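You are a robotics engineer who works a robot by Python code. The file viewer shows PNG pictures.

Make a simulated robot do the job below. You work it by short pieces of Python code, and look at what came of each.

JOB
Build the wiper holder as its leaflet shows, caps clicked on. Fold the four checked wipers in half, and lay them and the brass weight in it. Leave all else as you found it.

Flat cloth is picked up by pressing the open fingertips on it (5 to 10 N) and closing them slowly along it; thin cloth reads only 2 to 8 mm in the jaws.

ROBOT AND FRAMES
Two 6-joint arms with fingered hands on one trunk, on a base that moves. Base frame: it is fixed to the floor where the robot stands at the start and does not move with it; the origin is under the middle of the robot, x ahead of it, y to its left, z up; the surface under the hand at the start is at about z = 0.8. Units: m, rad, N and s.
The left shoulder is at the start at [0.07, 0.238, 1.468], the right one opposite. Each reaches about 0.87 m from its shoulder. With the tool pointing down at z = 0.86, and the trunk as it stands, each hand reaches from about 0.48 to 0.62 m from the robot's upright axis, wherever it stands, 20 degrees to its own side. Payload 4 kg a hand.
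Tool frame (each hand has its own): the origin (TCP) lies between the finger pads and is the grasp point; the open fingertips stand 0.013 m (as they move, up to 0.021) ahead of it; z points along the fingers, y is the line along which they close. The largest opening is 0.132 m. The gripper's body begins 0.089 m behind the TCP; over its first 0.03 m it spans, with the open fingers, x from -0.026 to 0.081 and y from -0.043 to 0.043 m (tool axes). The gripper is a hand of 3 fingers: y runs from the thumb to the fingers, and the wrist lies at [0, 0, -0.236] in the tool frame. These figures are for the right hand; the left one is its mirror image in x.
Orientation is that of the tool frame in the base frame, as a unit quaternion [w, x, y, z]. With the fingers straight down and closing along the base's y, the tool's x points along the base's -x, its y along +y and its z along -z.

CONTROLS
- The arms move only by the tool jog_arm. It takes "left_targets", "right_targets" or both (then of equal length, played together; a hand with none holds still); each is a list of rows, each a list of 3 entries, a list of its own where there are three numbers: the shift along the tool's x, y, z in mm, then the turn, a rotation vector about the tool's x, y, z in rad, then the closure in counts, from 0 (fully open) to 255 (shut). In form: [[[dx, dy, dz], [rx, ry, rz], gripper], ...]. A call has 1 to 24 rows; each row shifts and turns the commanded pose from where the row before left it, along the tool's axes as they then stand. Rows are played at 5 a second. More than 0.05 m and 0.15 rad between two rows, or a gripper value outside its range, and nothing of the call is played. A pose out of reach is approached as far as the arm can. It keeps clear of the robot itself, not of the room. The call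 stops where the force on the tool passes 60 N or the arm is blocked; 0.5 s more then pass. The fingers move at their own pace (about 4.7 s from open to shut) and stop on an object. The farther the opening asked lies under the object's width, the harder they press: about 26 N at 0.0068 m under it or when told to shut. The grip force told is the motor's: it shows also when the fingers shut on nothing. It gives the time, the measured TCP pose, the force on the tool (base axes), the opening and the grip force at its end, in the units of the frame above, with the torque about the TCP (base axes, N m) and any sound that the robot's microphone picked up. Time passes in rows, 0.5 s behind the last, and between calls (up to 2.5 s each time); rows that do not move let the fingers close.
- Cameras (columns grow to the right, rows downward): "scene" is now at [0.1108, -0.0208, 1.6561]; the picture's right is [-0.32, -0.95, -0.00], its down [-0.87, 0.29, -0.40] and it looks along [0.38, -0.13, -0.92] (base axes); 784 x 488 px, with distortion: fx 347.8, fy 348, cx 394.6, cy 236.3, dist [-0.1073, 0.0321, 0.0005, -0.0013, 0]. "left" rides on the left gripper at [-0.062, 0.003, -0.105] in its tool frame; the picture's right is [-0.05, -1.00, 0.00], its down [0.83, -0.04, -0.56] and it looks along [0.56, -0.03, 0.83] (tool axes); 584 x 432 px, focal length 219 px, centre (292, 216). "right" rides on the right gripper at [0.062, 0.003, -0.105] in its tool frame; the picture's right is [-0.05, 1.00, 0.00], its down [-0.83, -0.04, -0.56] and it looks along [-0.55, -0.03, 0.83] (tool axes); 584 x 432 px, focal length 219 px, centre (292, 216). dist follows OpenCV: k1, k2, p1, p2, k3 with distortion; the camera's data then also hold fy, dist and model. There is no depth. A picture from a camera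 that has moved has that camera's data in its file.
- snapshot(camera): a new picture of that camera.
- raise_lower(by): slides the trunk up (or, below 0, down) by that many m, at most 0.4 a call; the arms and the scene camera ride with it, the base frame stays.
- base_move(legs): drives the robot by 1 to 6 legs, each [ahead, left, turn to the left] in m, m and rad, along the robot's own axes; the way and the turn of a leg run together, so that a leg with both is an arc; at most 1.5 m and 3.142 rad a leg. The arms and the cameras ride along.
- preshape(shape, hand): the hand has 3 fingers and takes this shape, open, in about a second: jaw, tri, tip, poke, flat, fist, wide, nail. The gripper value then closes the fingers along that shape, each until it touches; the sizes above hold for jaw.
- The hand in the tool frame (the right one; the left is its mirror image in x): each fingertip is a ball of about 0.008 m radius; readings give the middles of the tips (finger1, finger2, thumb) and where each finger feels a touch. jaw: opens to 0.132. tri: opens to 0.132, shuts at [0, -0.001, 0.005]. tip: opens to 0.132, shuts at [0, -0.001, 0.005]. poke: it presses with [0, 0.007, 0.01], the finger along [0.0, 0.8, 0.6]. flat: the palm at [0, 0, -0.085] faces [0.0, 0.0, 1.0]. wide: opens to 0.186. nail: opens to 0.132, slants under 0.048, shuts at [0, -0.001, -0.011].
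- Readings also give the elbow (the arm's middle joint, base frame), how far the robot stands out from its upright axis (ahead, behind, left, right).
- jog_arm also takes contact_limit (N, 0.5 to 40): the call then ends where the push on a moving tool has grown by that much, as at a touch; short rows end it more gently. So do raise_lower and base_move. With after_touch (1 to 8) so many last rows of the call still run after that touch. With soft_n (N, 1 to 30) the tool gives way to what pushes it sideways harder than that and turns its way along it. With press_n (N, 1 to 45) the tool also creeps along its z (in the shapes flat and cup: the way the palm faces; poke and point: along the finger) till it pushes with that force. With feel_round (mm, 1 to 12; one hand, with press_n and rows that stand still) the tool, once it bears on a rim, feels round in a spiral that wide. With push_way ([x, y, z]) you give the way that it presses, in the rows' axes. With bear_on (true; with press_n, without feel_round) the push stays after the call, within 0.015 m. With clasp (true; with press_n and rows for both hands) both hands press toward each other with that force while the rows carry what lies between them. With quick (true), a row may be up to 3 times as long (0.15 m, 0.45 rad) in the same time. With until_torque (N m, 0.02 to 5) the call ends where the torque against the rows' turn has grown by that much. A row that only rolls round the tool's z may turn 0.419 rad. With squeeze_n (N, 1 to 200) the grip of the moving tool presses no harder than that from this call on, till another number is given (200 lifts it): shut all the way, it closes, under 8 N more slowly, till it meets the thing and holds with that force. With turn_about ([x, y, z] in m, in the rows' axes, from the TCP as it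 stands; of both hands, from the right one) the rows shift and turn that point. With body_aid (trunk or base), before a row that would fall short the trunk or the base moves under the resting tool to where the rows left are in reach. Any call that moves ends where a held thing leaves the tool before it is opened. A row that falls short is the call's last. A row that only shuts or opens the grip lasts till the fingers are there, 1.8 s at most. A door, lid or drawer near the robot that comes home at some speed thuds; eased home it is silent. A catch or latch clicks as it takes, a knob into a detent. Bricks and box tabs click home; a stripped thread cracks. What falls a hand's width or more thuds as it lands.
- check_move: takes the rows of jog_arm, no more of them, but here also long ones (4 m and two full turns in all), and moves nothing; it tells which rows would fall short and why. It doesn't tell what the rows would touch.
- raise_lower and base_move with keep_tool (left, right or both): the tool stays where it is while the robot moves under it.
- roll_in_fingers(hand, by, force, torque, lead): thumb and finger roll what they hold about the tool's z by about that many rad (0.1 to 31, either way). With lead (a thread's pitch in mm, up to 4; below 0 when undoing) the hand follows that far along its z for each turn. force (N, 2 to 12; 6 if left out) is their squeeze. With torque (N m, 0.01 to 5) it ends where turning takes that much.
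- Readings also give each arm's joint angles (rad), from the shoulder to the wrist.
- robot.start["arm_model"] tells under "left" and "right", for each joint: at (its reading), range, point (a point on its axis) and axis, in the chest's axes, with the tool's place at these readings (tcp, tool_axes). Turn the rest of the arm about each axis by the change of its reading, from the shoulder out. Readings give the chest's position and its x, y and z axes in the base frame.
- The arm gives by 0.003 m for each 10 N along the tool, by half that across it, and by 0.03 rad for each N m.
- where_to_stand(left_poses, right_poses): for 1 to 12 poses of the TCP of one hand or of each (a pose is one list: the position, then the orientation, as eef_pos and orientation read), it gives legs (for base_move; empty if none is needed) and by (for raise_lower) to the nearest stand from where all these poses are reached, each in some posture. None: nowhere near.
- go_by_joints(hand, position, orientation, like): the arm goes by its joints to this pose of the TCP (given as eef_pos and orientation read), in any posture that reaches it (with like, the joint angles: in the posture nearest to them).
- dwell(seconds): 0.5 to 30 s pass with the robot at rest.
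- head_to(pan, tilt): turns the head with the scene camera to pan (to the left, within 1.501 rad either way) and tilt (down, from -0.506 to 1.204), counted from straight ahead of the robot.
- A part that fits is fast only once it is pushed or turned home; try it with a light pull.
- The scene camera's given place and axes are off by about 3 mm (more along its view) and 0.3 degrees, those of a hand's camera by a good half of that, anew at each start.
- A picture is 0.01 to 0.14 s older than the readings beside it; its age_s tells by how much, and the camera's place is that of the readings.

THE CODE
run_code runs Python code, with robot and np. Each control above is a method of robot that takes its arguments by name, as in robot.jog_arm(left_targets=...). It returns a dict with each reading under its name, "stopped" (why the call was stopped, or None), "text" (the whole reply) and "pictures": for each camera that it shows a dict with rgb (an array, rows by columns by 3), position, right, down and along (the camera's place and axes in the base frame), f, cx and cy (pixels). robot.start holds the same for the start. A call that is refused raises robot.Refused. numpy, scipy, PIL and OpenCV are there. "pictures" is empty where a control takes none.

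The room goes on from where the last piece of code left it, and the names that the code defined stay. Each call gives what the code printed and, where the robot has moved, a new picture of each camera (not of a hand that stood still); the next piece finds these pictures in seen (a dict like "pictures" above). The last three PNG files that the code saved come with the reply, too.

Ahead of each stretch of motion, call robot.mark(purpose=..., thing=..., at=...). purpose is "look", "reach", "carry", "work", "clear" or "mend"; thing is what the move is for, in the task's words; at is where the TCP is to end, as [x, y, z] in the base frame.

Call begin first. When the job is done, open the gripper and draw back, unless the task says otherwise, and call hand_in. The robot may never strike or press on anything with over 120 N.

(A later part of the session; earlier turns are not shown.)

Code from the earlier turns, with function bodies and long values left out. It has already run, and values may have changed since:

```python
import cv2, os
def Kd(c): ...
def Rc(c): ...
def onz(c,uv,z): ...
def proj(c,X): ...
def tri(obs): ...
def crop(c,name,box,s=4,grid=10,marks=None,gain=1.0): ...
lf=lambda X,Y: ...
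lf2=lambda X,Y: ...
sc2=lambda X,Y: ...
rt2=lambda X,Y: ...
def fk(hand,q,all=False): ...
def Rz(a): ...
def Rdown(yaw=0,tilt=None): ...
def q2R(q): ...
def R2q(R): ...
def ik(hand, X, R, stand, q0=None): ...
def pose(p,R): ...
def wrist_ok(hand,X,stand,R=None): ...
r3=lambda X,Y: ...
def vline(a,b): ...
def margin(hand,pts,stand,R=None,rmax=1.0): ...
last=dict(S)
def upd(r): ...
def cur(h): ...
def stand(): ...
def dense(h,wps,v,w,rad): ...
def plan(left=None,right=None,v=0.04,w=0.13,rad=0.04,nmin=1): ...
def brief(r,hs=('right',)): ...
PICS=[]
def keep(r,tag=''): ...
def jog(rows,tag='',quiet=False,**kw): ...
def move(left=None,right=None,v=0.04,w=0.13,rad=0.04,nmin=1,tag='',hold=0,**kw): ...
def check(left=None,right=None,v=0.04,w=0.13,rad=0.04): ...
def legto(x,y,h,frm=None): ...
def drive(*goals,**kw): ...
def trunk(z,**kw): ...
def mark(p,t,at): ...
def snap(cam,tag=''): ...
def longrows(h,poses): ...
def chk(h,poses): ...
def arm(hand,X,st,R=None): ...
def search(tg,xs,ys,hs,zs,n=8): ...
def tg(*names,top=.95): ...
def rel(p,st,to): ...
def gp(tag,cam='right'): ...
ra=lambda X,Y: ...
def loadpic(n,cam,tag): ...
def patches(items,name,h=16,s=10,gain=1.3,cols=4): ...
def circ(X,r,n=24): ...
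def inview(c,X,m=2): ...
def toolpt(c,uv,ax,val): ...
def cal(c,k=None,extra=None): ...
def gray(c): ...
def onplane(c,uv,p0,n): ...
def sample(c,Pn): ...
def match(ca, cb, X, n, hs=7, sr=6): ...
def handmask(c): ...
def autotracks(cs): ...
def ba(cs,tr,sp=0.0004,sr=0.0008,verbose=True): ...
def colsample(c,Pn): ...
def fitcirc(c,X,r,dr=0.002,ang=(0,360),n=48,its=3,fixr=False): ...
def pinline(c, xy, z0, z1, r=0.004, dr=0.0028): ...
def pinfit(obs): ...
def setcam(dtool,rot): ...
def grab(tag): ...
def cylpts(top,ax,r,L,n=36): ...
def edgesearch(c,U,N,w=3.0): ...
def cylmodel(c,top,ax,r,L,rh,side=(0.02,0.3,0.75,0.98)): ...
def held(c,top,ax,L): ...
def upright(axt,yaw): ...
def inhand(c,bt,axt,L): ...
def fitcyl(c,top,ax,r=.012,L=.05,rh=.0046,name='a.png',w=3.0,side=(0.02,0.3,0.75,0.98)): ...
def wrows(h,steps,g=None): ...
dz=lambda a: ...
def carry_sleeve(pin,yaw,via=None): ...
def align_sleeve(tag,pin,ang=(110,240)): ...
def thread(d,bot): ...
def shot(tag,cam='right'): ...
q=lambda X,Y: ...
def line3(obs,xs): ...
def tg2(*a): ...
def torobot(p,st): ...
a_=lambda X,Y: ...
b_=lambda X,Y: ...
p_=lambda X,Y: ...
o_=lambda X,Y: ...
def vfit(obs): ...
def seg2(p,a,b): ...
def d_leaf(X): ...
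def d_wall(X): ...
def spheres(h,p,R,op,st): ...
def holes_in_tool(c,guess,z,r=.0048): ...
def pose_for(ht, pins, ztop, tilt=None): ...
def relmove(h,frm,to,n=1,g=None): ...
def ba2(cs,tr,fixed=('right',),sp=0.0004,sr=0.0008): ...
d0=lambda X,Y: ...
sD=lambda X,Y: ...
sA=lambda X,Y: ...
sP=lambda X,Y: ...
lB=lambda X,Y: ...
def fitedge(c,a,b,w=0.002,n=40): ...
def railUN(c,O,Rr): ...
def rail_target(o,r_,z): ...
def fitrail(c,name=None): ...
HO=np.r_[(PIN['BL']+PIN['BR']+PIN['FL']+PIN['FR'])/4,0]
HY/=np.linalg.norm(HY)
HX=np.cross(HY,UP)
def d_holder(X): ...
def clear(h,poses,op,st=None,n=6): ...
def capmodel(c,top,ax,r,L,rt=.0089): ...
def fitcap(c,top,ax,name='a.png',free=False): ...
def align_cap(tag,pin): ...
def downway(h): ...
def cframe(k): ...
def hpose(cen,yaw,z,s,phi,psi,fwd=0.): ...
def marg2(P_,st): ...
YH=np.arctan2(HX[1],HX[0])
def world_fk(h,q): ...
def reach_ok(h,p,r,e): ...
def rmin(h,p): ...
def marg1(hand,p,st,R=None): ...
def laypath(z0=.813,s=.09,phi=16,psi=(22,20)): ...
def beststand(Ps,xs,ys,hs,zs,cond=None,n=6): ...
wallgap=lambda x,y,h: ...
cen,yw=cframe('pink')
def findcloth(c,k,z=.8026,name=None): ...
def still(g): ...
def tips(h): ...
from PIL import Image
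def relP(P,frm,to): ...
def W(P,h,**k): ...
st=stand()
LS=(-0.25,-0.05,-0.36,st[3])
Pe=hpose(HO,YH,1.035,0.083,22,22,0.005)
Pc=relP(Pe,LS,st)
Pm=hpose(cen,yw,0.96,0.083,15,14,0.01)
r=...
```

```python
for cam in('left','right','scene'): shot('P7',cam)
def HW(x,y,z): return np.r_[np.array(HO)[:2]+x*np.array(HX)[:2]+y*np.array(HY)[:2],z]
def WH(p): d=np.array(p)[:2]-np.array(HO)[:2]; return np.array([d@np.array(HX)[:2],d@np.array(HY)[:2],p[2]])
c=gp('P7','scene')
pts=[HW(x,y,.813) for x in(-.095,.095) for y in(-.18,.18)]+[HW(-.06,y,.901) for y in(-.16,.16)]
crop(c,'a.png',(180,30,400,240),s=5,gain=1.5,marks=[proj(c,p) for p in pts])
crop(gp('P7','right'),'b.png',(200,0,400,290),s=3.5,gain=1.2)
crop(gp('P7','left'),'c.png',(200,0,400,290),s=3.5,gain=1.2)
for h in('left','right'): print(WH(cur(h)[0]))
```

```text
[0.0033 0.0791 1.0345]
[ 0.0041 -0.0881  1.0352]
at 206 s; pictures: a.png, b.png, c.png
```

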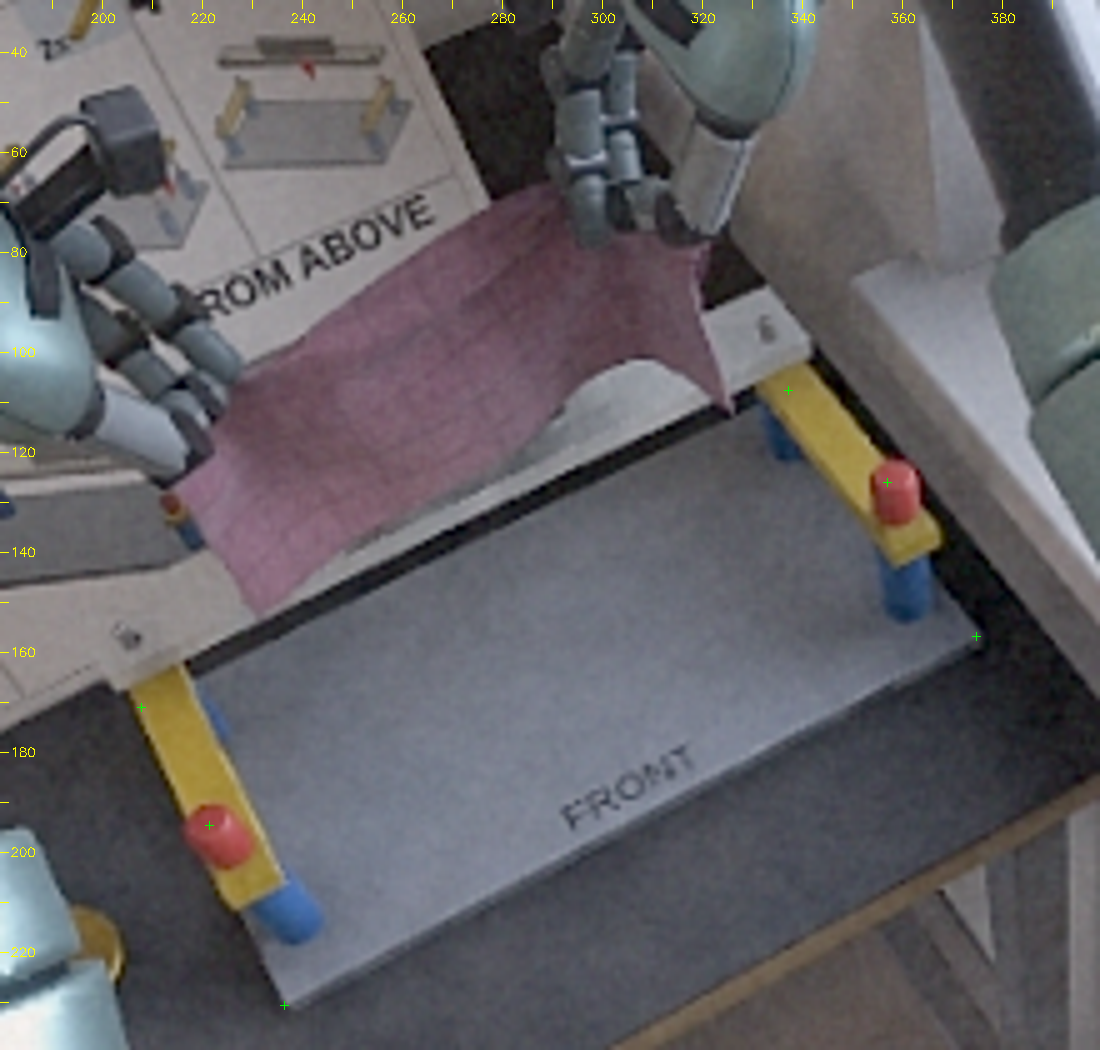

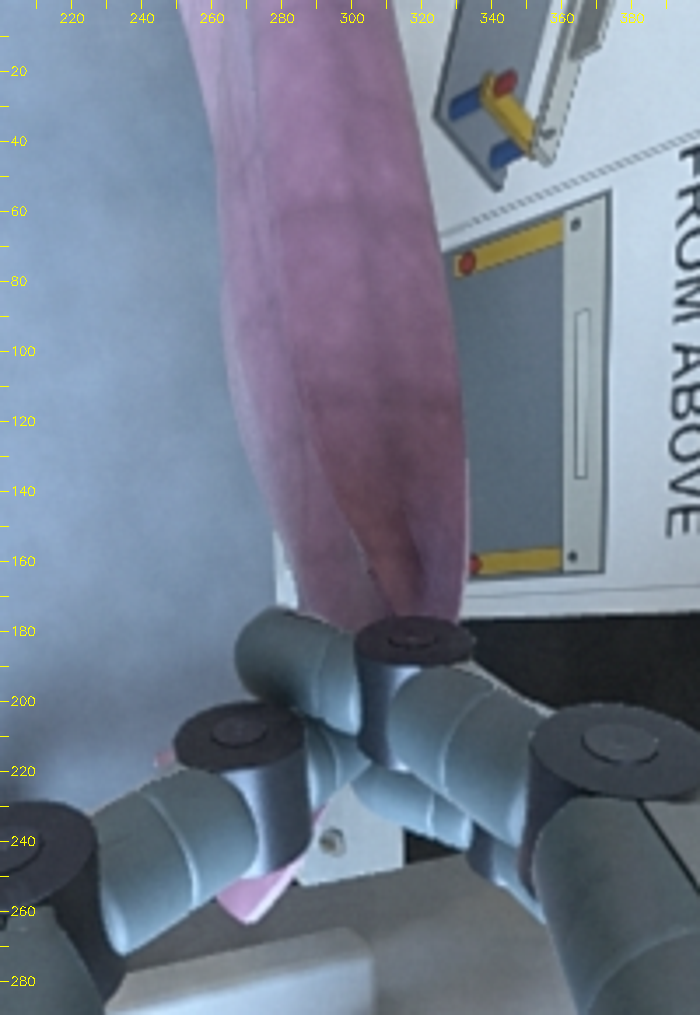

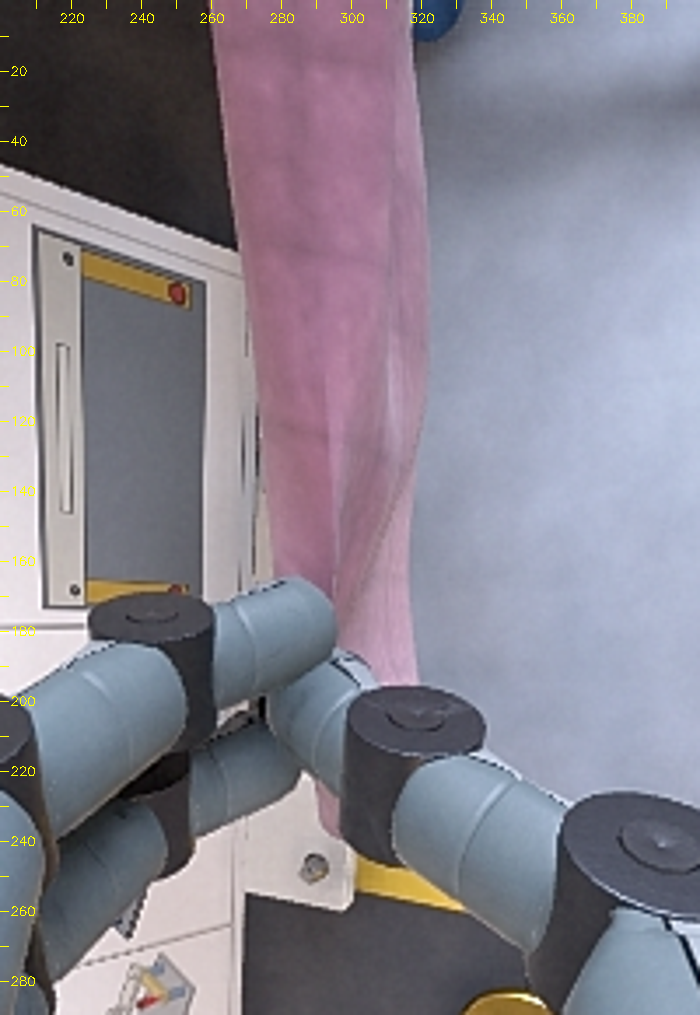

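```python
c=gp('P7','scene')
for uv in((231,152),(326,112),(306,101),(262,133),(214,126),(321,80)):
    print(uv,[np.round(WH(onz(c,uv,z)),3) for z in(0.915,0.93,0.95,1.0)])
for h,pp in(('left',[(0,0,0.013)]),('right',[(0,0,0.013)])):
    p,R=cur(h); print(h,WH(p+R@np.array(pp[0])))
# silhouette rays of cloth in hand cameras
for h,uvs in(('right',[(252,0),(262,60),(270,130),(313,0),(328,80),(333,140),(245,216),(270,262)]),('left',[(260,0),(270,80),(277,150),(316,0),(322,70),(318,190),(292,236)])):
    cc=gp('P7',h)
    for uv in uvs: print(h,uv,[np.round(WH(onz(cc,uv,z)),3) for z in(0.92,0.97,1.02)])
```

```text
(231, 152) [array([0.017, 0.103, 0.915]), array([0.003, 0.101, 0.93 ]), array([-0.017,  0.1  ,  0.95 ]), array([-0.065,  0.096,  1.   ])]
(326, 112) [array([ 0.001, -0.118,  0.915]), array([-0.013, -0.113,  0.93 ]), array([-0.032, -0.107,  0.95 ]), array([-0.079, -0.092,  1.   ])]
(306, 101) [array([ 0.057, -0.095,  0.915]), array([ 0.041, -0.091,  0.93 ]), array([ 0.02 , -0.086,  0.95 ]), array([-0.032, -0.073,  1.   ])]
(262, 133) [array([0.027, 0.026, 0.915]), array([0.012, 0.027, 0.93 ]), array([-0.008,  0.028,  0.95 ]), array([-0.057,  0.031,  1.   ])]
(214, 126) [array([0.108, 0.109, 0.915]), array([0.091, 0.108, 0.93 ]), array([0.069, 0.106, 0.95 ]), array([0.012, 0.102, 1.   ])]
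(321, 80) [array([ 0.098, -0.155,  0.915]), array([ 0.081, -0.149,  0.93 ]), array([ 0.059, -0.142,  0.95 ]), array([ 0.004, -0.124,  1.   ])]
left [0.0079 0.0743 1.0233]
right [ 0.0086 -0.0833  1.024 ]
right (252, 0) [array([0.019, 0.081, 0.92 ]), array([0.007, 0.047, 0.97 ]), array([-0.006,  0.014,  1.02 ])]
right (262, 60) [array([0.024, 0.033, 0.92 ]), array([0.011, 0.01 , 0.97 ]), array([-0.003, -0.013,  1.02 ])]
right (270, 130) [array([ 0.028, -0.03 ,  0.92 ]), array([ 0.013, -0.039,  0.97 ]), array([-0.001, -0.048,  1.02 ])]
right (313, 0) [array([0.081, 0.092, 0.92 ]), array([0.055, 0.056, 0.97 ]), array([0.029, 0.02 , 1.02 ])]
right (328, 80) [array([0.096, 0.022, 0.92 ]), array([0.067, 0.001, 0.97 ]), array([ 0.037, -0.019,  1.02 ])]
right (333, 140) [array([ 0.101, -0.04 ,  0.92 ]), array([ 0.071, -0.047,  0.97 ]), array([ 0.04 , -0.054,  1.02 ])]
right (245, 216) [array([-0.006, -0.115,  0.92 ]), array([-0.013, -0.106,  0.97 ]), array([-0.02 , -0.096,  1.02 ])]
right (270, 262) [array([ 0.017, -0.171,  0.92 ]), array([ 0.005, -0.15 ,  0.97 ]), array([-0.007, -0.128,  1.02 ])]
left (260, 0) [array([ 0.092, -0.105,  0.92 ]), array([ 0.063, -0.069,  0.97 ]), array([ 0.035, -0.033,  1.02 ])]
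left (270, 80) [array([ 0.079, -0.032,  0.92 ]), array([ 0.053, -0.012,  0.97 ]), array([0.027, 0.008, 1.02 ])]
left (277, 150) [array([0.068, 0.039, 0.92 ]), array([0.044, 0.043, 0.97 ]), array([0.021, 0.048, 1.02 ])]
left (316, 0) [array([ 0.034, -0.094,  0.92 ]), array([ 0.018, -0.061,  0.97 ]), array([ 0.002, -0.027,  1.02 ])]
left (322, 70) [array([ 0.023, -0.036,  0.92 ]), array([ 0.01 , -0.015,  0.97 ]), array([-0.004,  0.006,  1.02 ])]
left (318, 190) [array([0.019, 0.079, 0.92 ]), array([0.006, 0.074, 0.97 ]), array([-0.006,  0.07 ,  1.02 ])]
left (292, 236) [array([0.045, 0.134, 0.92 ]), array([0.027, 0.117, 0.97 ]), array([0.008, 0.101, 1.02 ])]
at 206 s; pictures: none, as the robot has not moved
```

```python
def laypath2(z0=.813,s=.083,phi=22,psi=20,xe=-.068,ze=.025,dy=0.,first=True):
    pts=[(-.022,1.005-z0),(-.02,.975-z0),(.03,.135),(.028,.112),(-.02,.07),(xe+.012,ze+.012),(xe,ze)]
    if not first: pts=pts[1:]
    return [hpose(HW(0,dy,0),YH,z0+z,s,phi,psi,x) for x,z in pts]
st=stand()
for phi,psi in((22,20),(18,20),(18,26),(15,26)):
    LP=laypath2(phi=phi,psi=psi)
    print(phi,psi,[marg2(P,st) for P in LP])
    clear('right',[P['right'] for P in LP],0,st,n=5)
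LP=laypath2(phi=19,psi=24)
check(left=[W(P,'left') for P in LP],right=[W(P,'right') for P in LP],v=0.015,rad=0.02)
```

```text
22 20 [[0.132, 0.043], [0.122, 0.042], [0.207, 0.071], [0.199, 0.058], [0.098, 0.047], [0.063, 0.009], [0.054, -0.003]]
[(0.0193, ('holder', 'tip'), 3), (0.0212, ('holder', 'prox'), 6), (0.0227, ('holder', 'pip'), 6), (0.0254, ('holder', 'mid'), 6), (0.0261, ('holder', 'dip'), 3)]
18 20 [[0.091, 0.007], [0.083, 0.005], [0.175, 0.076], [0.167, 0.07], [0.063, 0.012], [0.021, -0.029], [0.011, -0.042]]
[(0.0198, ('holder', 'tip'), 3), (0.0264, ('holder', 'pip'), 6), (0.0264, ('holder', 'prox'), 6), (0.0266, ('holder', 'dip'), 3), (0.0275, ('holder', 'mid'), 6)]
18 26 [[0.036, -0.024], [0.029, -0.025], [0.132, 0.045], [0.123, 0.045], [0.031, -0.016], [-0.002, -0.056], [-0.012, -0.065]]
[(0.0193, ('holder', 'tip'), 3), (0.0267, ('holder', 'prox'), 6), (0.0273, ('holder', 'pip'), 6), (0.0276, ('holder', 'mid'), 6), (0.0287, ('holder', 'dip'), 3)]
15 26 [[0.002, -0.055], [-0.004, -0.055], [0.106, 0.02], [0.098, 0.02], [-0.0, -0.044], [-0.035, -0.086], [-0.045, -0.095]]
[(0.0198, ('holder', 'tip'), 3), (0.0291, ('holder', 'dip'), 3), (0.0293, ('holder', 'mid'), 6), (0.03, ('holder', 'pip'), 6), (0.0307, ('holder', 'prox'), 6)]
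20 rows: right hand would fall short: row 18, 19, 20 (row 18: the arm would meet the robot's body; short by 0.014 m and 0.0 rad; the last pose is in reach with the trunk moved by 0.1 m; with body_aid the robot looks for a place from which the rows are in reach)
left fingertips at the last pose, as now bent (base frame): [[0.329, -0.162, 0.839], [0.338, -0.14, 0.834], [0.325, -0.15, 0.836]]
right fingertips at the last pose, as now bent (base frame): [[0.3, -0.3, 0.837], [0.316, -0.325, 0.836], [0.305, -0.313, 0.837]]
at 206 s; pictures: scene
```

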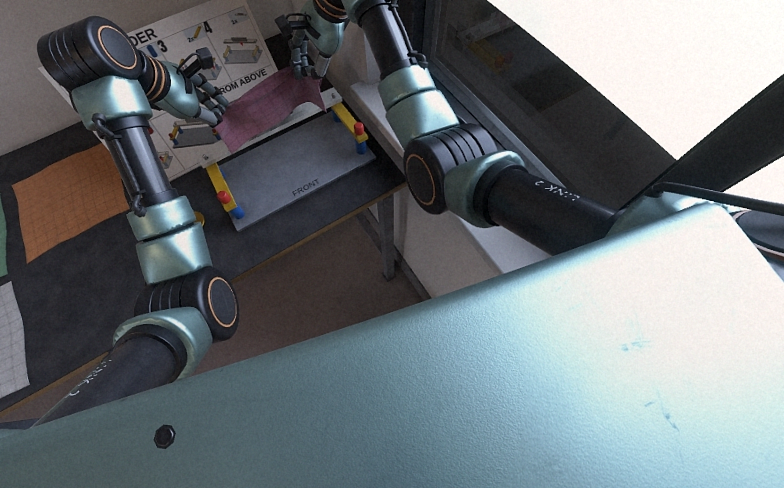

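```python
def laypath2(z0=.813,s=.083,phi=22,psi=(20,14),xe=-.068,ze=.025,dy=0.,first=True):
    pts=[(-.022,1.005-z0,psi[0]),(-.02,.975-z0,psi[0]),(.03,.135,psi[0]),(.028,.112,psi[0]),(-.02,.07,(psi[0]+psi[1])/2),(xe+.012,ze+.012,psi[1]),(xe,ze,psi[1])]
    if not first: pts=pts[1:]
    return [hpose(HW(0,dy,0),YH,z0+z,s,phi,ps,x) for x,z,ps in pts]
for phi,psi in(((18,22),(20,14)),((17,20),(20,10)),((16,19),(20,8)),((16,18),(20,12))):
    LP=laypath2(phi=phi,psi=psi)
    print(phi,psi,[marg2(P,st) for P in LP])
LP=laypath2(phi=(17,21),psi=(20,12))
check(left=[W(P,'left') for P in LP],right=[W(P,'right') for P in LP],v=0.015,rad=0.02)
for h in('left','right'): clear(h,[P[h] for P in LP],0,st,n=5); clear(h,[LP[-1][h]],0.035,st,n=5)
```

```text
(18, 22) (20, 14) [[0.091, 0.043], [0.083, 0.042], [0.175, 0.071], [0.167, 0.058], [0.088, 0.062], [0.044, 0.035], [0.035, 0.023]]
(17, 20) (20, 10) [[0.081, 0.025], [0.073, 0.023], [0.167, 0.077], [0.159, 0.065], [0.096, 0.056], [0.059, 0.038], [0.041, 0.025]]
(16, 19) (20, 8) [[0.071, 0.016], [0.063, 0.014], [0.159, 0.08], [0.151, 0.067], [0.096, 0.053], [0.068, 0.041], [0.043, 0.027]]
(16, 18) (20, 12) [[0.071, 0.007], [0.063, 0.005], [0.159, 0.076], [0.151, 0.07], [0.08, 0.033], [0.034, 0.011], [0.023, -0.002]]
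20 rows: every row is in reach
left fingertips at the last pose, as now bent (base frame): [[0.329, -0.162, 0.837], [0.337, -0.14, 0.832], [0.325, -0.149, 0.835]]
right fingertips at the last pose, as now bent (base frame): [[0.3, -0.3, 0.839], [0.316, -0.324, 0.833], [0.305, -0.312, 0.837]]
[(0.0198, ('holder', 'tip'), 3), (0.0257, ('holder', 'pip'), 6), (0.0267, ('holder', 'dip'), 3), (0.0278, ('holder', 'prox'), 6), (0.028, ('holder', 'mid'), 6)]
[(0.0264, ('holder', 'pip'), 0), (0.028, ('holder', 'mid'), 0), (0.0289, ('holder', 'prox'), 0), (0.0325, ('holder', 'palm'), 0), (0.0334, ('holder', 'dip'), 0)]
[(0.0194, ('holder', 'tip'), 3), (0.0221, ('holder', 'pip'), 6), (0.0228, ('holder', 'prox'), 6), (0.0259, ('holder', 'mid'), 6), (0.026, ('holder', 'palm'), 6)]
[(0.0227, ('holder', 'pip'), 0), (0.0241, ('holder', 'prox'), 0), (0.0259, ('holder', 'mid'), 0), (0.026, ('holder', 'palm'), 0), (0.0324, ('holder', 'dip'), 0)]
at 206 s; pictures: scene
```

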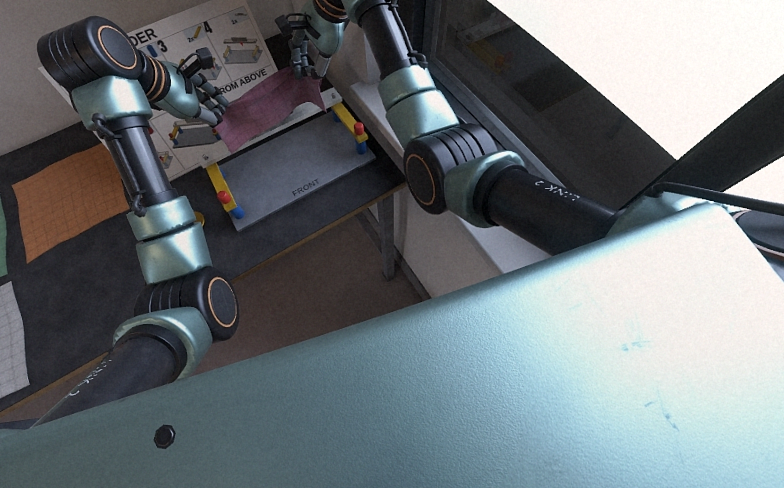

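```python
LP=laypath2(s=.085,phi=(17,21),psi=(20,12))
mark('carry','pink wiper',LP[-1]['right'][0])
r=move(left=[W(P,'left') for P in LP[:4]],right=[W(P,'right') for P in LP[:4]],v=0.016,rad=0.02)
for cam in('left','right','scene'): shot('P8',cam)
crop(gp('P8','scene'),'a.png',(180,60,400,250),s=5,gain=1.5)
```

```text
t 208.9 stopped: None
  left [ 0.4192 -0.1577  0.9247] rpy [ 0.361 -0.278 -1.787] F [-0.1, -0.1, -0.2] T [-0.08, -0.02, 0.01] open 0.0 grip 12.1
  right [ 0.4006 -0.3263  0.9245] rpy [ 0.37   0.343 -1.558] F [-0.3, 1.5, -0.5] T [-0.12, -0.08, -0.08] open 0.0 grip 25.9
  | left joints allow a turn about the tool's z of: [3.142, -2.618]
  | right joints allow a turn about the tool's z of: [3.142, -2.793]
at 210 s; pictures: scene, right, left, a.png
```

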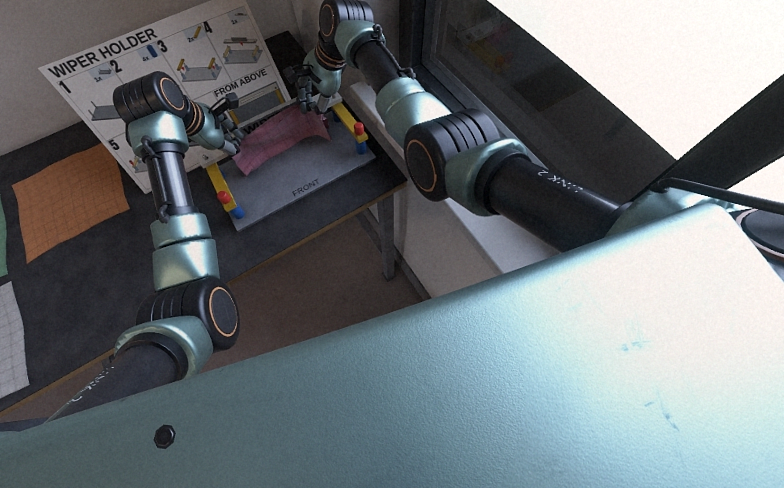

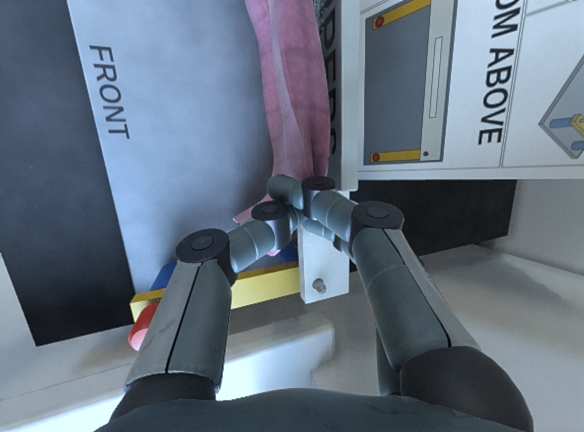

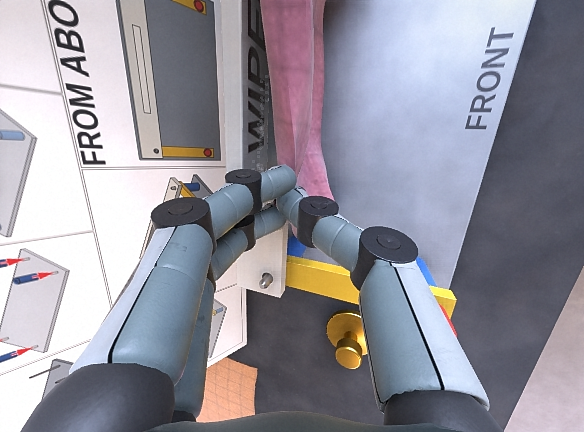

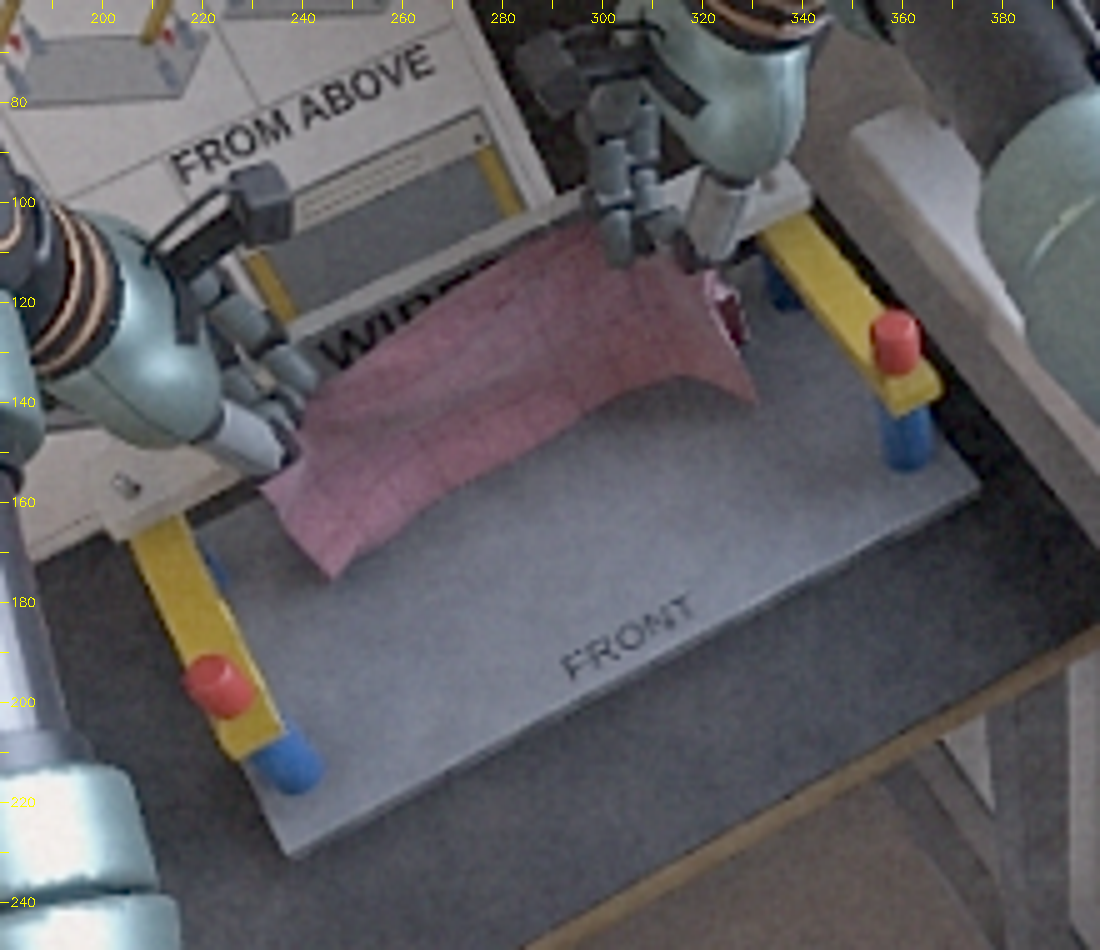

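```python
c=gp('P8','scene')
for uv in((246,175),(331,140),(315,134),(280,149),(262,161)):
    print(uv,[np.round(WH(onz(c,uv,z)),3) for z in(0.813,0.825,0.84)])
X,e=tri([(c,(331,140)),(gp('P8','right'),(233,219))]); print(WH(X),e)
crop(gp('P8','right'),'b.png',(200,0,400,290),s=3.5,gain=1.2)
crop(gp('P8','left'),'c.png',(200,0,400,290),s=3.5,gain=1.2)
```

```text
(246, 175) [array([0.03 , 0.104, 0.813]), array([0.02 , 0.104, 0.825]), array([0.007, 0.103, 0.84 ])]
(331, 140) [array([ 0.009, -0.116,  0.813]), array([-0.001, -0.113,  0.825]), array([-0.013, -0.109,  0.84 ])]
(315, 134) [array([ 0.048, -0.091,  0.813]), array([ 0.037, -0.088,  0.825]), array([ 0.024, -0.085,  0.84 ])]
(280, 149) [array([0.054, 0.003, 0.813]), array([0.044, 0.004, 0.825]), array([0.031, 0.005, 0.84 ])]
(262, 161) [array([0.046, 0.055, 0.813]), array([0.036, 0.055, 0.825]), array([0.023, 0.055, 0.84 ])]
[ 0.0014 -0.1131  0.8216] [array([-0.1,  0.1]), array([0. , 0.4])]
at 210 s; pictures: b.png, c.png
```

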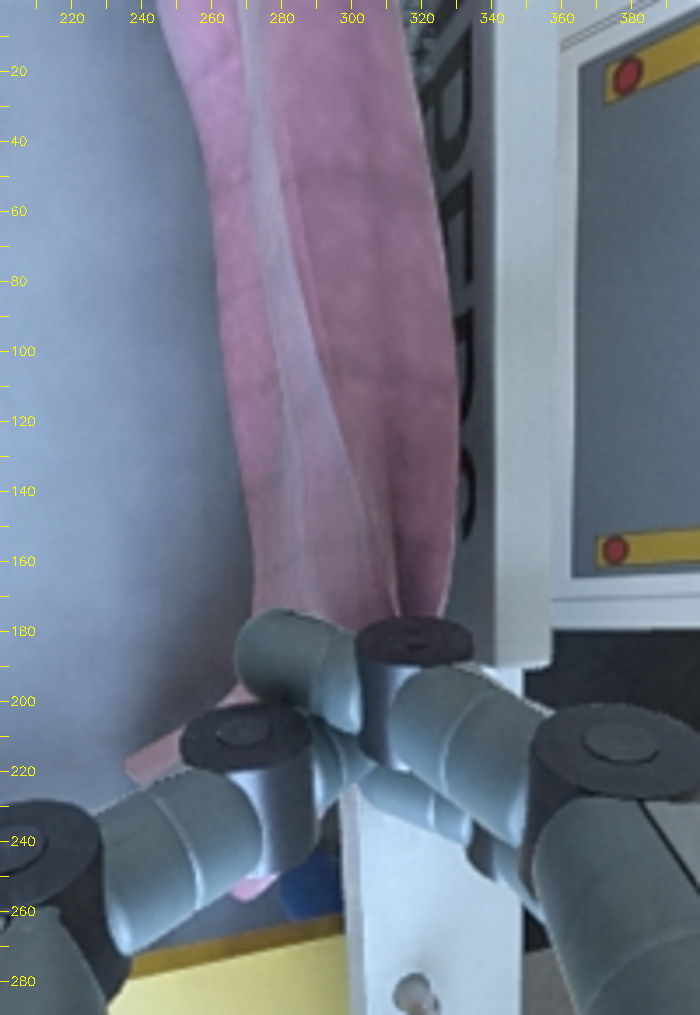

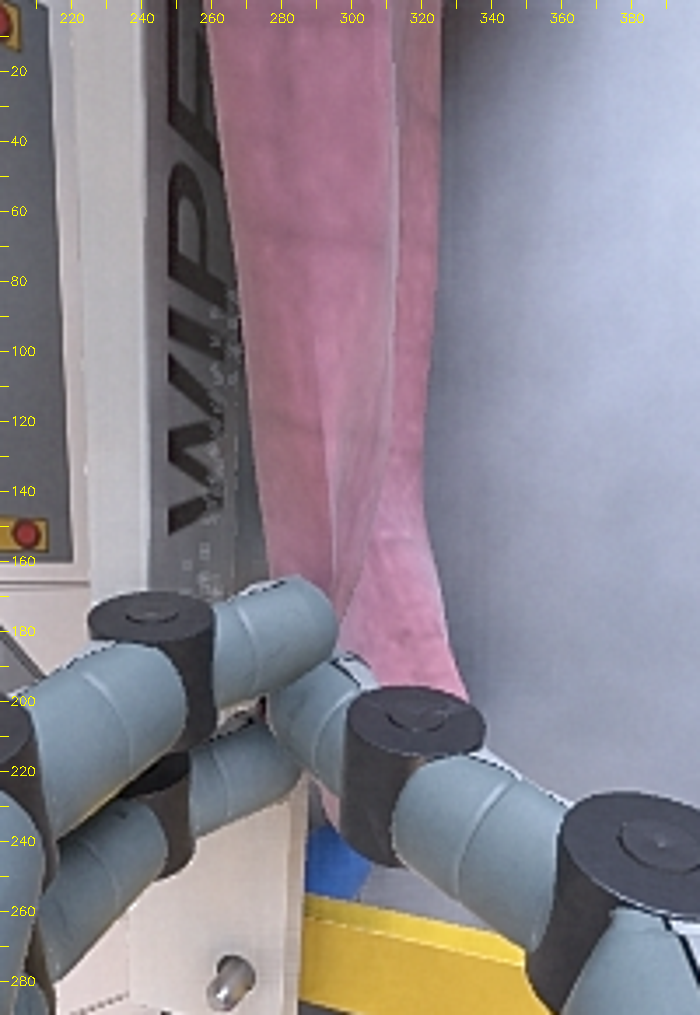

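```python
LQ=[hpose(HO,YH,z,.085,(17,21),ps,x) for x,z,ps in((0.0,.908,19),(-.035,.876,16),(-.060,.848,13),(-.068,.838,12))]
print([marg2(P,stand()) for P in LQ])
r=move(left=[W(P,'left') for P in LQ],right=[W(P,'right') for P in LQ],v=0.014,rad=0.02)
for cam in('left','right','scene'): shot('P9',cam)
crop(gp('P9','scene'),'a.png',(180,60,400,250),s=5,gain=1.5)
```

```text
[[0.113, 0.071], [0.059, 0.042], [0.04, 0.03], [0.038, 0.027]]
t 212.6 stopped: None
  left [ 0.3252 -0.1446  0.8384] rpy [ 0.221 -0.288 -1.754] F [-0.1, -0.5, 0.7] T [-0.03, -0.02, 0.02] open 0.0 grip 12.6
  right [ 0.304  -0.3134  0.8387] rpy [ 0.222  0.361 -1.611] F [-0.2, 1.3, 0.5] T [-0.08, -0.05, -0.04] open 0.0 grip 26.3
  | left joints allow a turn about the tool's z of: [3.142, -2.618]
  | right joints allow a turn about the tool's z of: [3.142, -2.793]
at 213 s; pictures: scene, right, left, a.png
```

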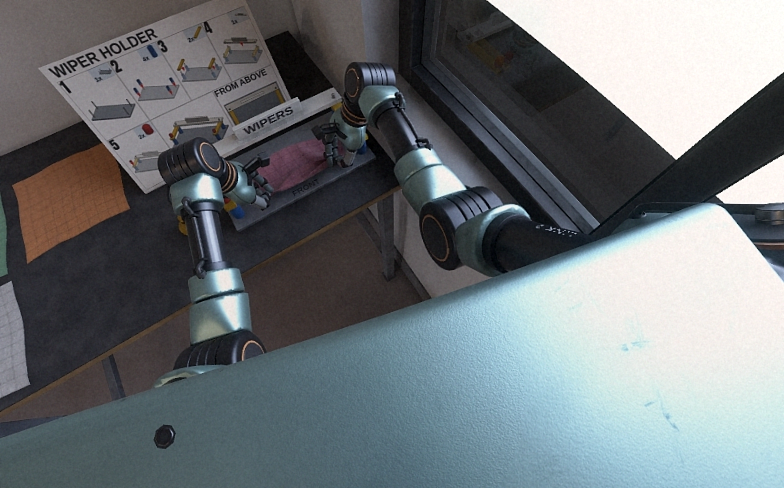

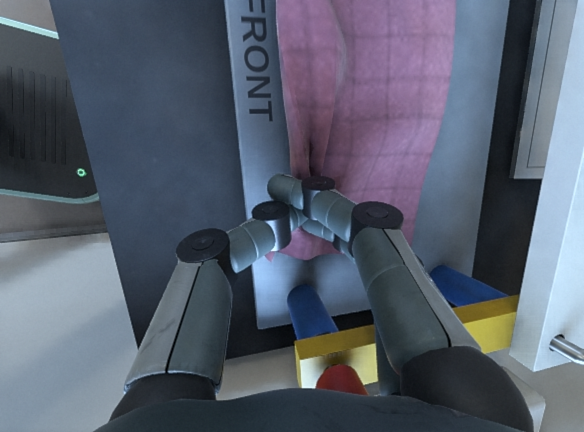

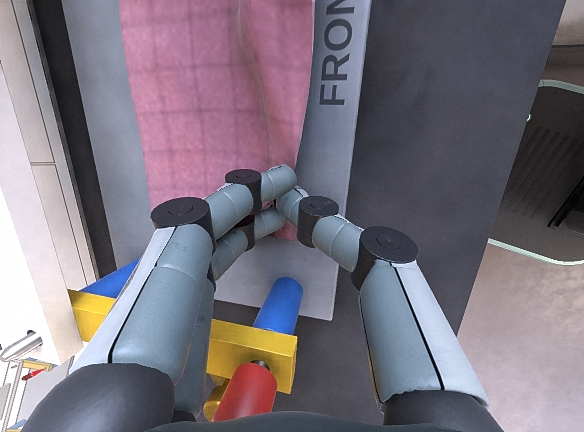

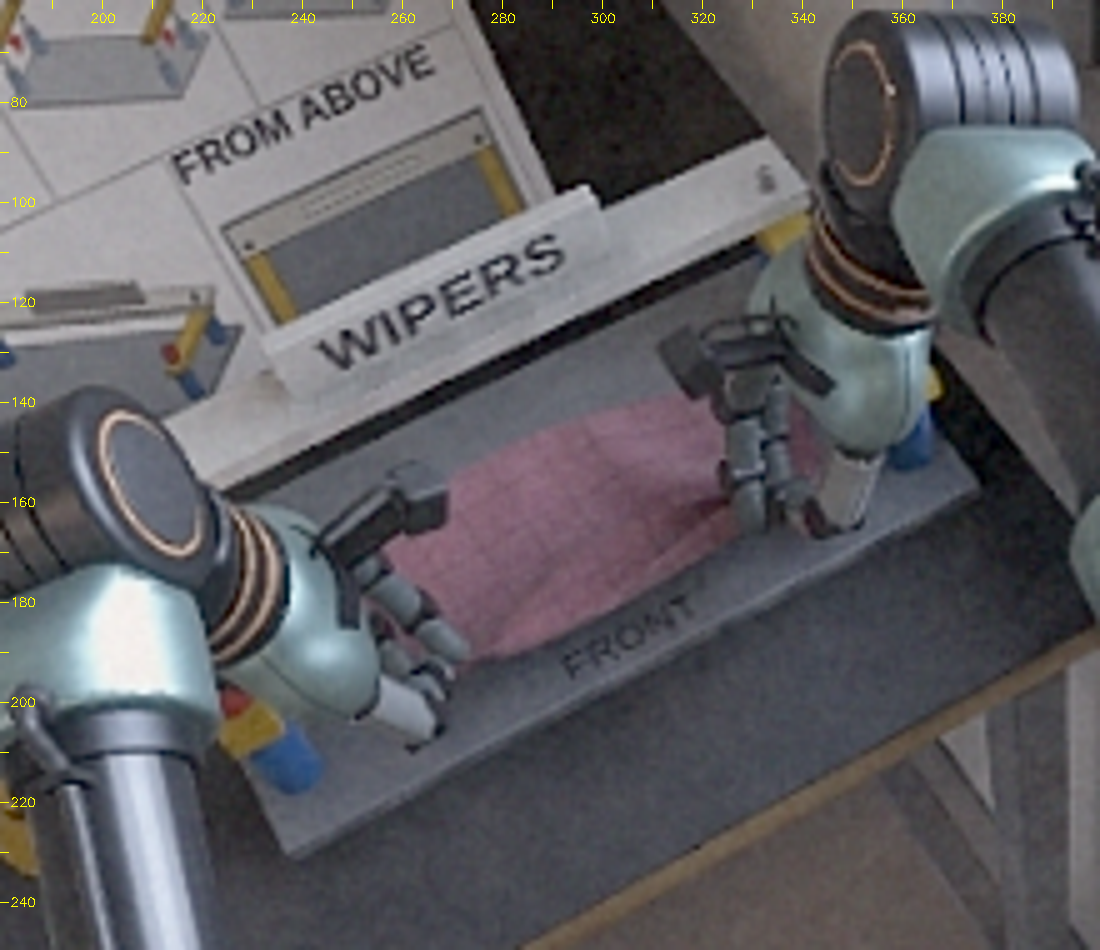

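```python
def hortho(c,z=.816,xr=(-.13,.11),yr=(-.2,.2),res=.0004,gain=1.0,o=None,yaw=None):
    o=np.array(HO[:2]) if o is None else np.array(o[:2]); yaw=YH if yaw is None else yaw
    ex=np.array([np.cos(yaw),np.sin(yaw)]); ey=np.array([-ex[1],ex[0]])
    xs=np.arange(xr[1],xr[0],-res); ys=np.arange(yr[1],yr[0],-res); Y,X=np.meshgrid(ys,xs)
    Pn=np.c_[o+np.outer(X.ravel(),ex)+np.outer(Y.ravel(),ey),np.full(X.size,z)]
    K,d=Kd(c); Xc=(Pn-np.array(c['position']))@Rc(c)
    a=Xc[:,0]/Xc[:,2];b=Xc[:,1]/Xc[:,2];r2=a*a+b*b;k=1+d[0]*r2+d[1]*r2**2
    u=K[0,0]*(a*k+2*d[2]*a*b+d[3]*(r2+2*a*a))+K[0,2]; v=K[1,1]*(b*k+d[2]*(r2+2*b*b)+2*d[3]*a*b)+K[1,2]
    u[Xc[:,2]<0.01]=-100
    im=cv2.remap(c['rgb'],u.reshape(X.shape).astype(np.float32),v.reshape(X.shape).astype(np.float32),cv2.INTER_CUBIC)
    if gain!=1: im=np.clip(255*(im/255.)**(1/gain),0,255).astype(np.uint8)
    for x in np.arange(np.ceil(xr[0]/.025)*.025,xr[1],.025):
        r=int(round((xr[1]-x)/res)); cv2.putText(im,'%d'%round(x*1000),(2,r+4),0,.4,(255,255,0),1)
        for y in np.arange(np.ceil(yr[0]/.025)*.025,yr[1],.025): cv2.circle(im,(int(round((yr[1]-y)/res)),r),1,(255,255,0),-1)
    for y in np.arange(np.ceil(yr[0]/.05)*.05,yr[1],.05):
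        q=int(round((yr[1]-y)/res)); cv2.putText(im,'%d'%round(y*1000),(q-12,12),0,.4,(255,255,0),1)
    return im
def h3(tag,name='a.png',cams=('scene','left','right'),**k):
    Image.fromarray(np.vstack([hortho(gp(tag,c),gain=1.6 if c=='scene' else 1.1,**k) for c in cams])).save(name)
h3('P9',res=.0005)
```

```text
at 213 s; pictures: a.png
```

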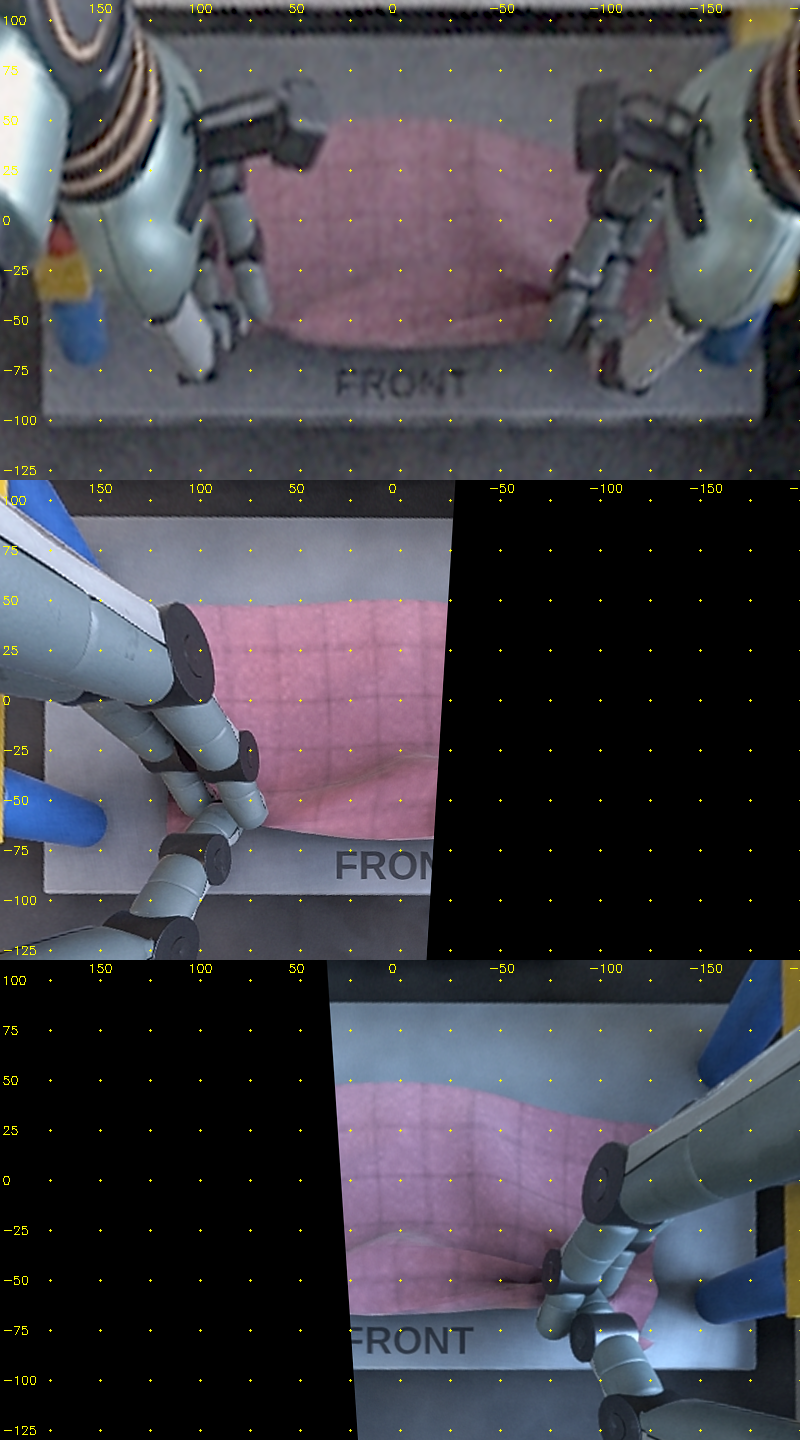

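```python
st=stand()
PU1=hpose(HO,YH,.875,.085,(17,21),12,-.066); PU2=hpose(HO,YH,.96,.087,(17,21),12,-.035)
print(marg2(PU1,st),marg2(PU2,st))
for h in('left','right'): clear(h,[PU1[h],PU2[h]],0.044,st,n=3)
mark('clear','pink wiper',PU2['right'][0])
rows,_=plan(left=[W(PU1,'left',g=170,v=.01),W(PU2,'left',v=.03)],right=[W(PU1,'right',g=170,v=.01),W(PU2,'right',v=.03)],rad=.015)
rows={h:[still(170)]*5+x for h,x in rows.items()}
print(robot.check_move(left_targets=rows['left'],right_targets=rows['right'])['text'][:200])
```

```text
[0.03, 0.02] [0.114, 0.059]
[(0.0371, ('holder', 'dip'), 0), (0.0416, ('holder', 'mid'), 0), (0.045, ('holder', 'tip'), 0)]
[(0.0355, ('holder', 'dip'), 0), (0.039, ('holder', 'mid'), 0), (0.0431, ('holder', 'pip'), 0)]
every row is in reach
left fingertips at the last pose, as now bent (base frame): [[0.363, -0.16, 0.959], [0.371, -0.137, 0.953], [0.359, -0.147, 0.957]]
right fingertips at the last pose, as now bent
at 213 s; pictures: scene
```

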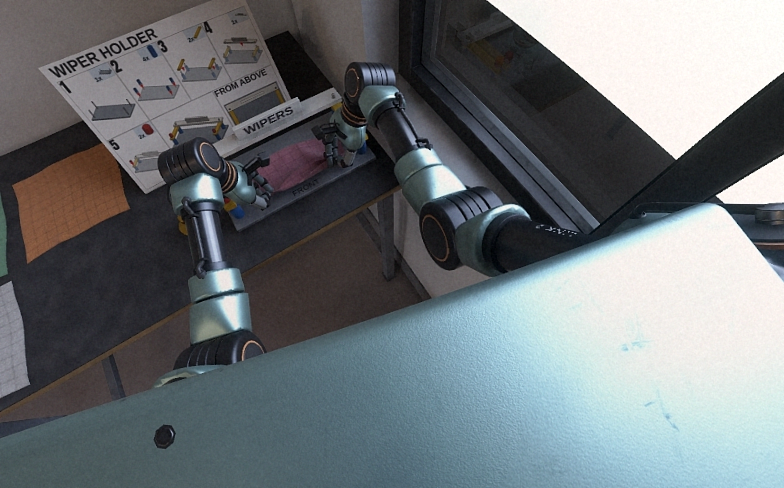

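```python
rows={h:x[4:] for h,x in rows.items()}
r=jog(rows)
for cam in('left','right','scene'): shot('P10',cam)
h3('P10',res=.0005)
```

```text
t 215.5 stopped: None
  left [ 0.3578 -0.1462  0.9597] rpy [ 0.219 -0.287 -1.754] F [0.1, -0.3, -0.1] T [0.05, 0.0, 0.02] open 0.0435 grip 0.0
  right [ 0.3372 -0.3196  0.9599] rpy [ 0.226  0.357 -1.605] F [0.3, 0.5, -0.4] T [-0.05, 0.02, -0.02] open 0.0437 grip 0.0
  | left joints allow a turn about the tool's z of: [3.316, -2.618]
  | right joints allow a turn about the tool's z of: [2.967, -2.793]
at 215 s; pictures: scene, right, left, a.png
```

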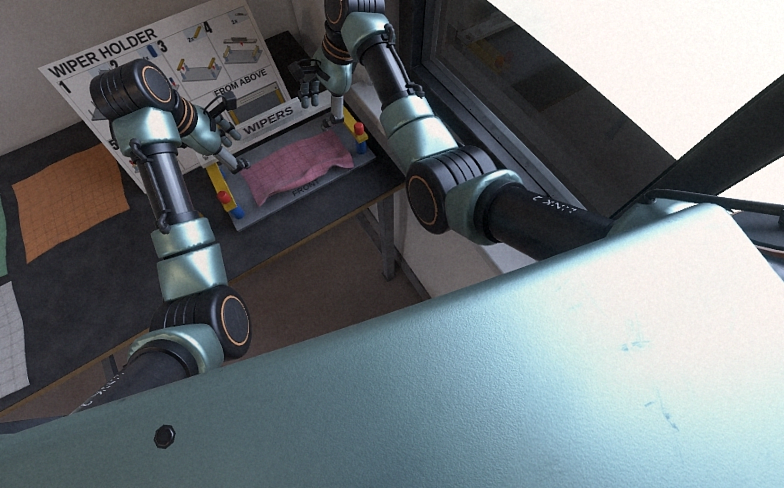

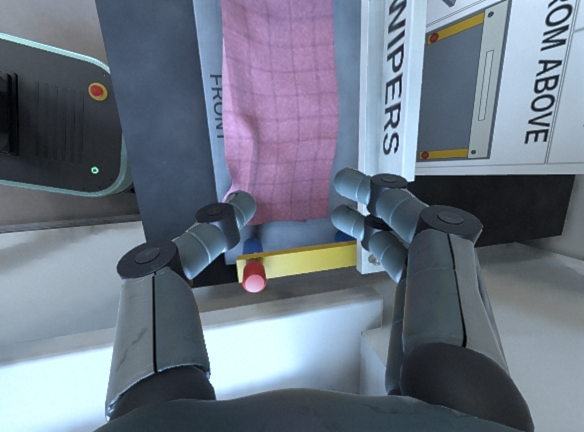

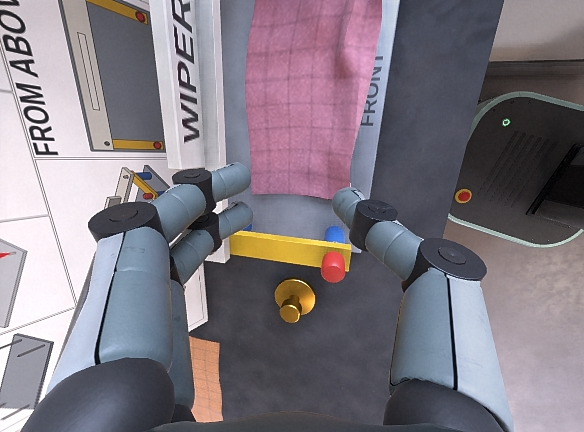

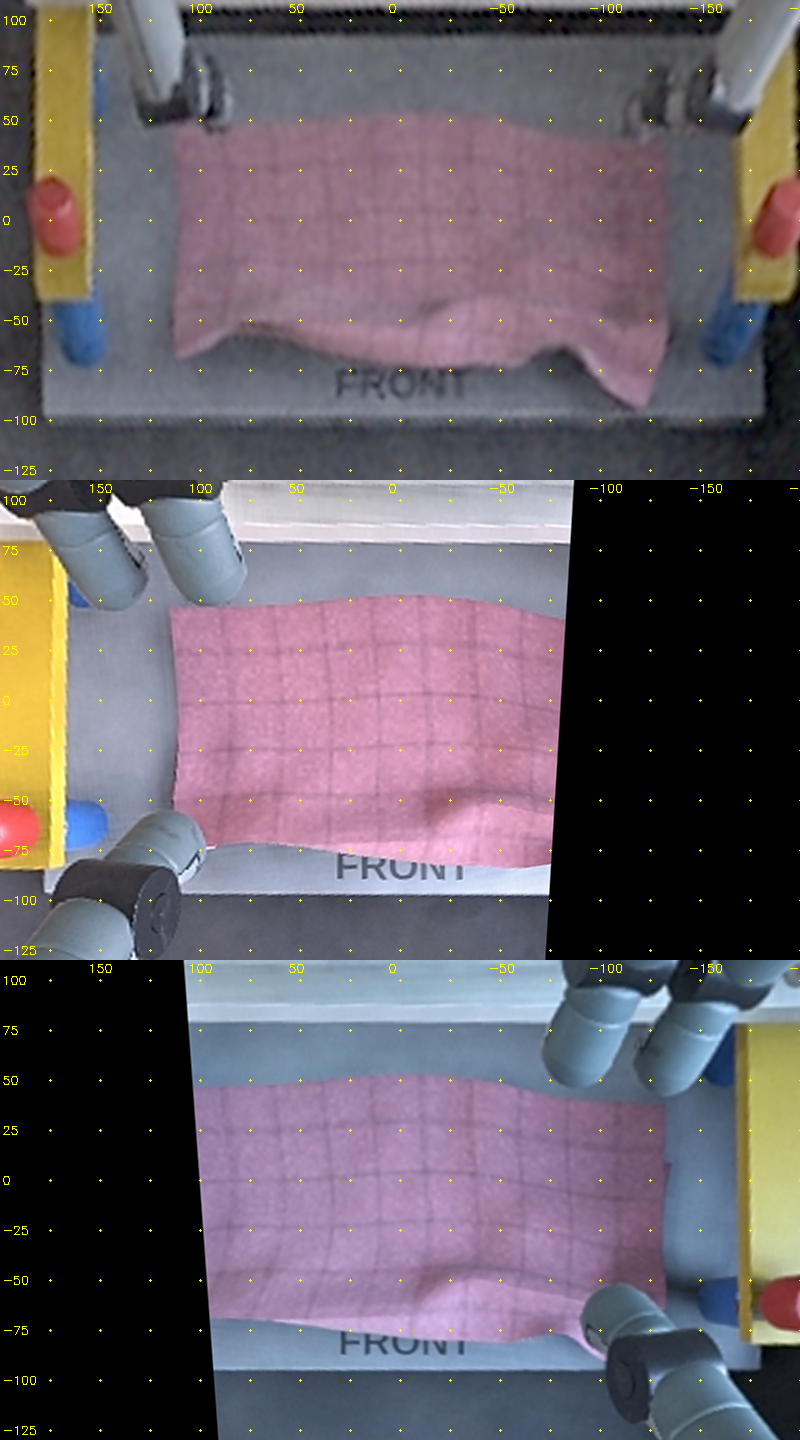

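```python
def avgshot(tag,cam,n=6):
    cs=[shot(tag+'_',cam) for i in range(n)]
    for i in range(n-1): PICS.pop()
    c=PICS[-1]; c['tag']=tag; c['rgb']=np.mean([x['rgb'].astype(float) for x in cs],0).round().astype(np.uint8); return c
for cam in('left','right','scene'): avgshot('P11',cam)
def enh(im):
    lab=cv2.cvtColor(im,cv2.COLOR_RGB2LAB); lab[...,0]=cv2.createCLAHE(3.0,(3,3)).apply(lab[...,0]); return cv2.cvtColor(lab,cv2.COLOR_LAB2RGB)
Image.fromarray(enh(hortho(gp('P11','right'),xr=(-.11,.07),yr=(-.16,.12),res=.00022))).save('a.png')
Image.fromarray(enh(hortho(gp('P11','left'),xr=(-.11,.07),yr=(-.09,.14),res=.00022))).save('b.png')
crop(enh(gp('P11','scene')['rgb'][:,:]),'c.png',(230,115,375,220),s=8,gain=1.2)
```

```text
at 215 s; pictures: a.png, b.png, c.png
```

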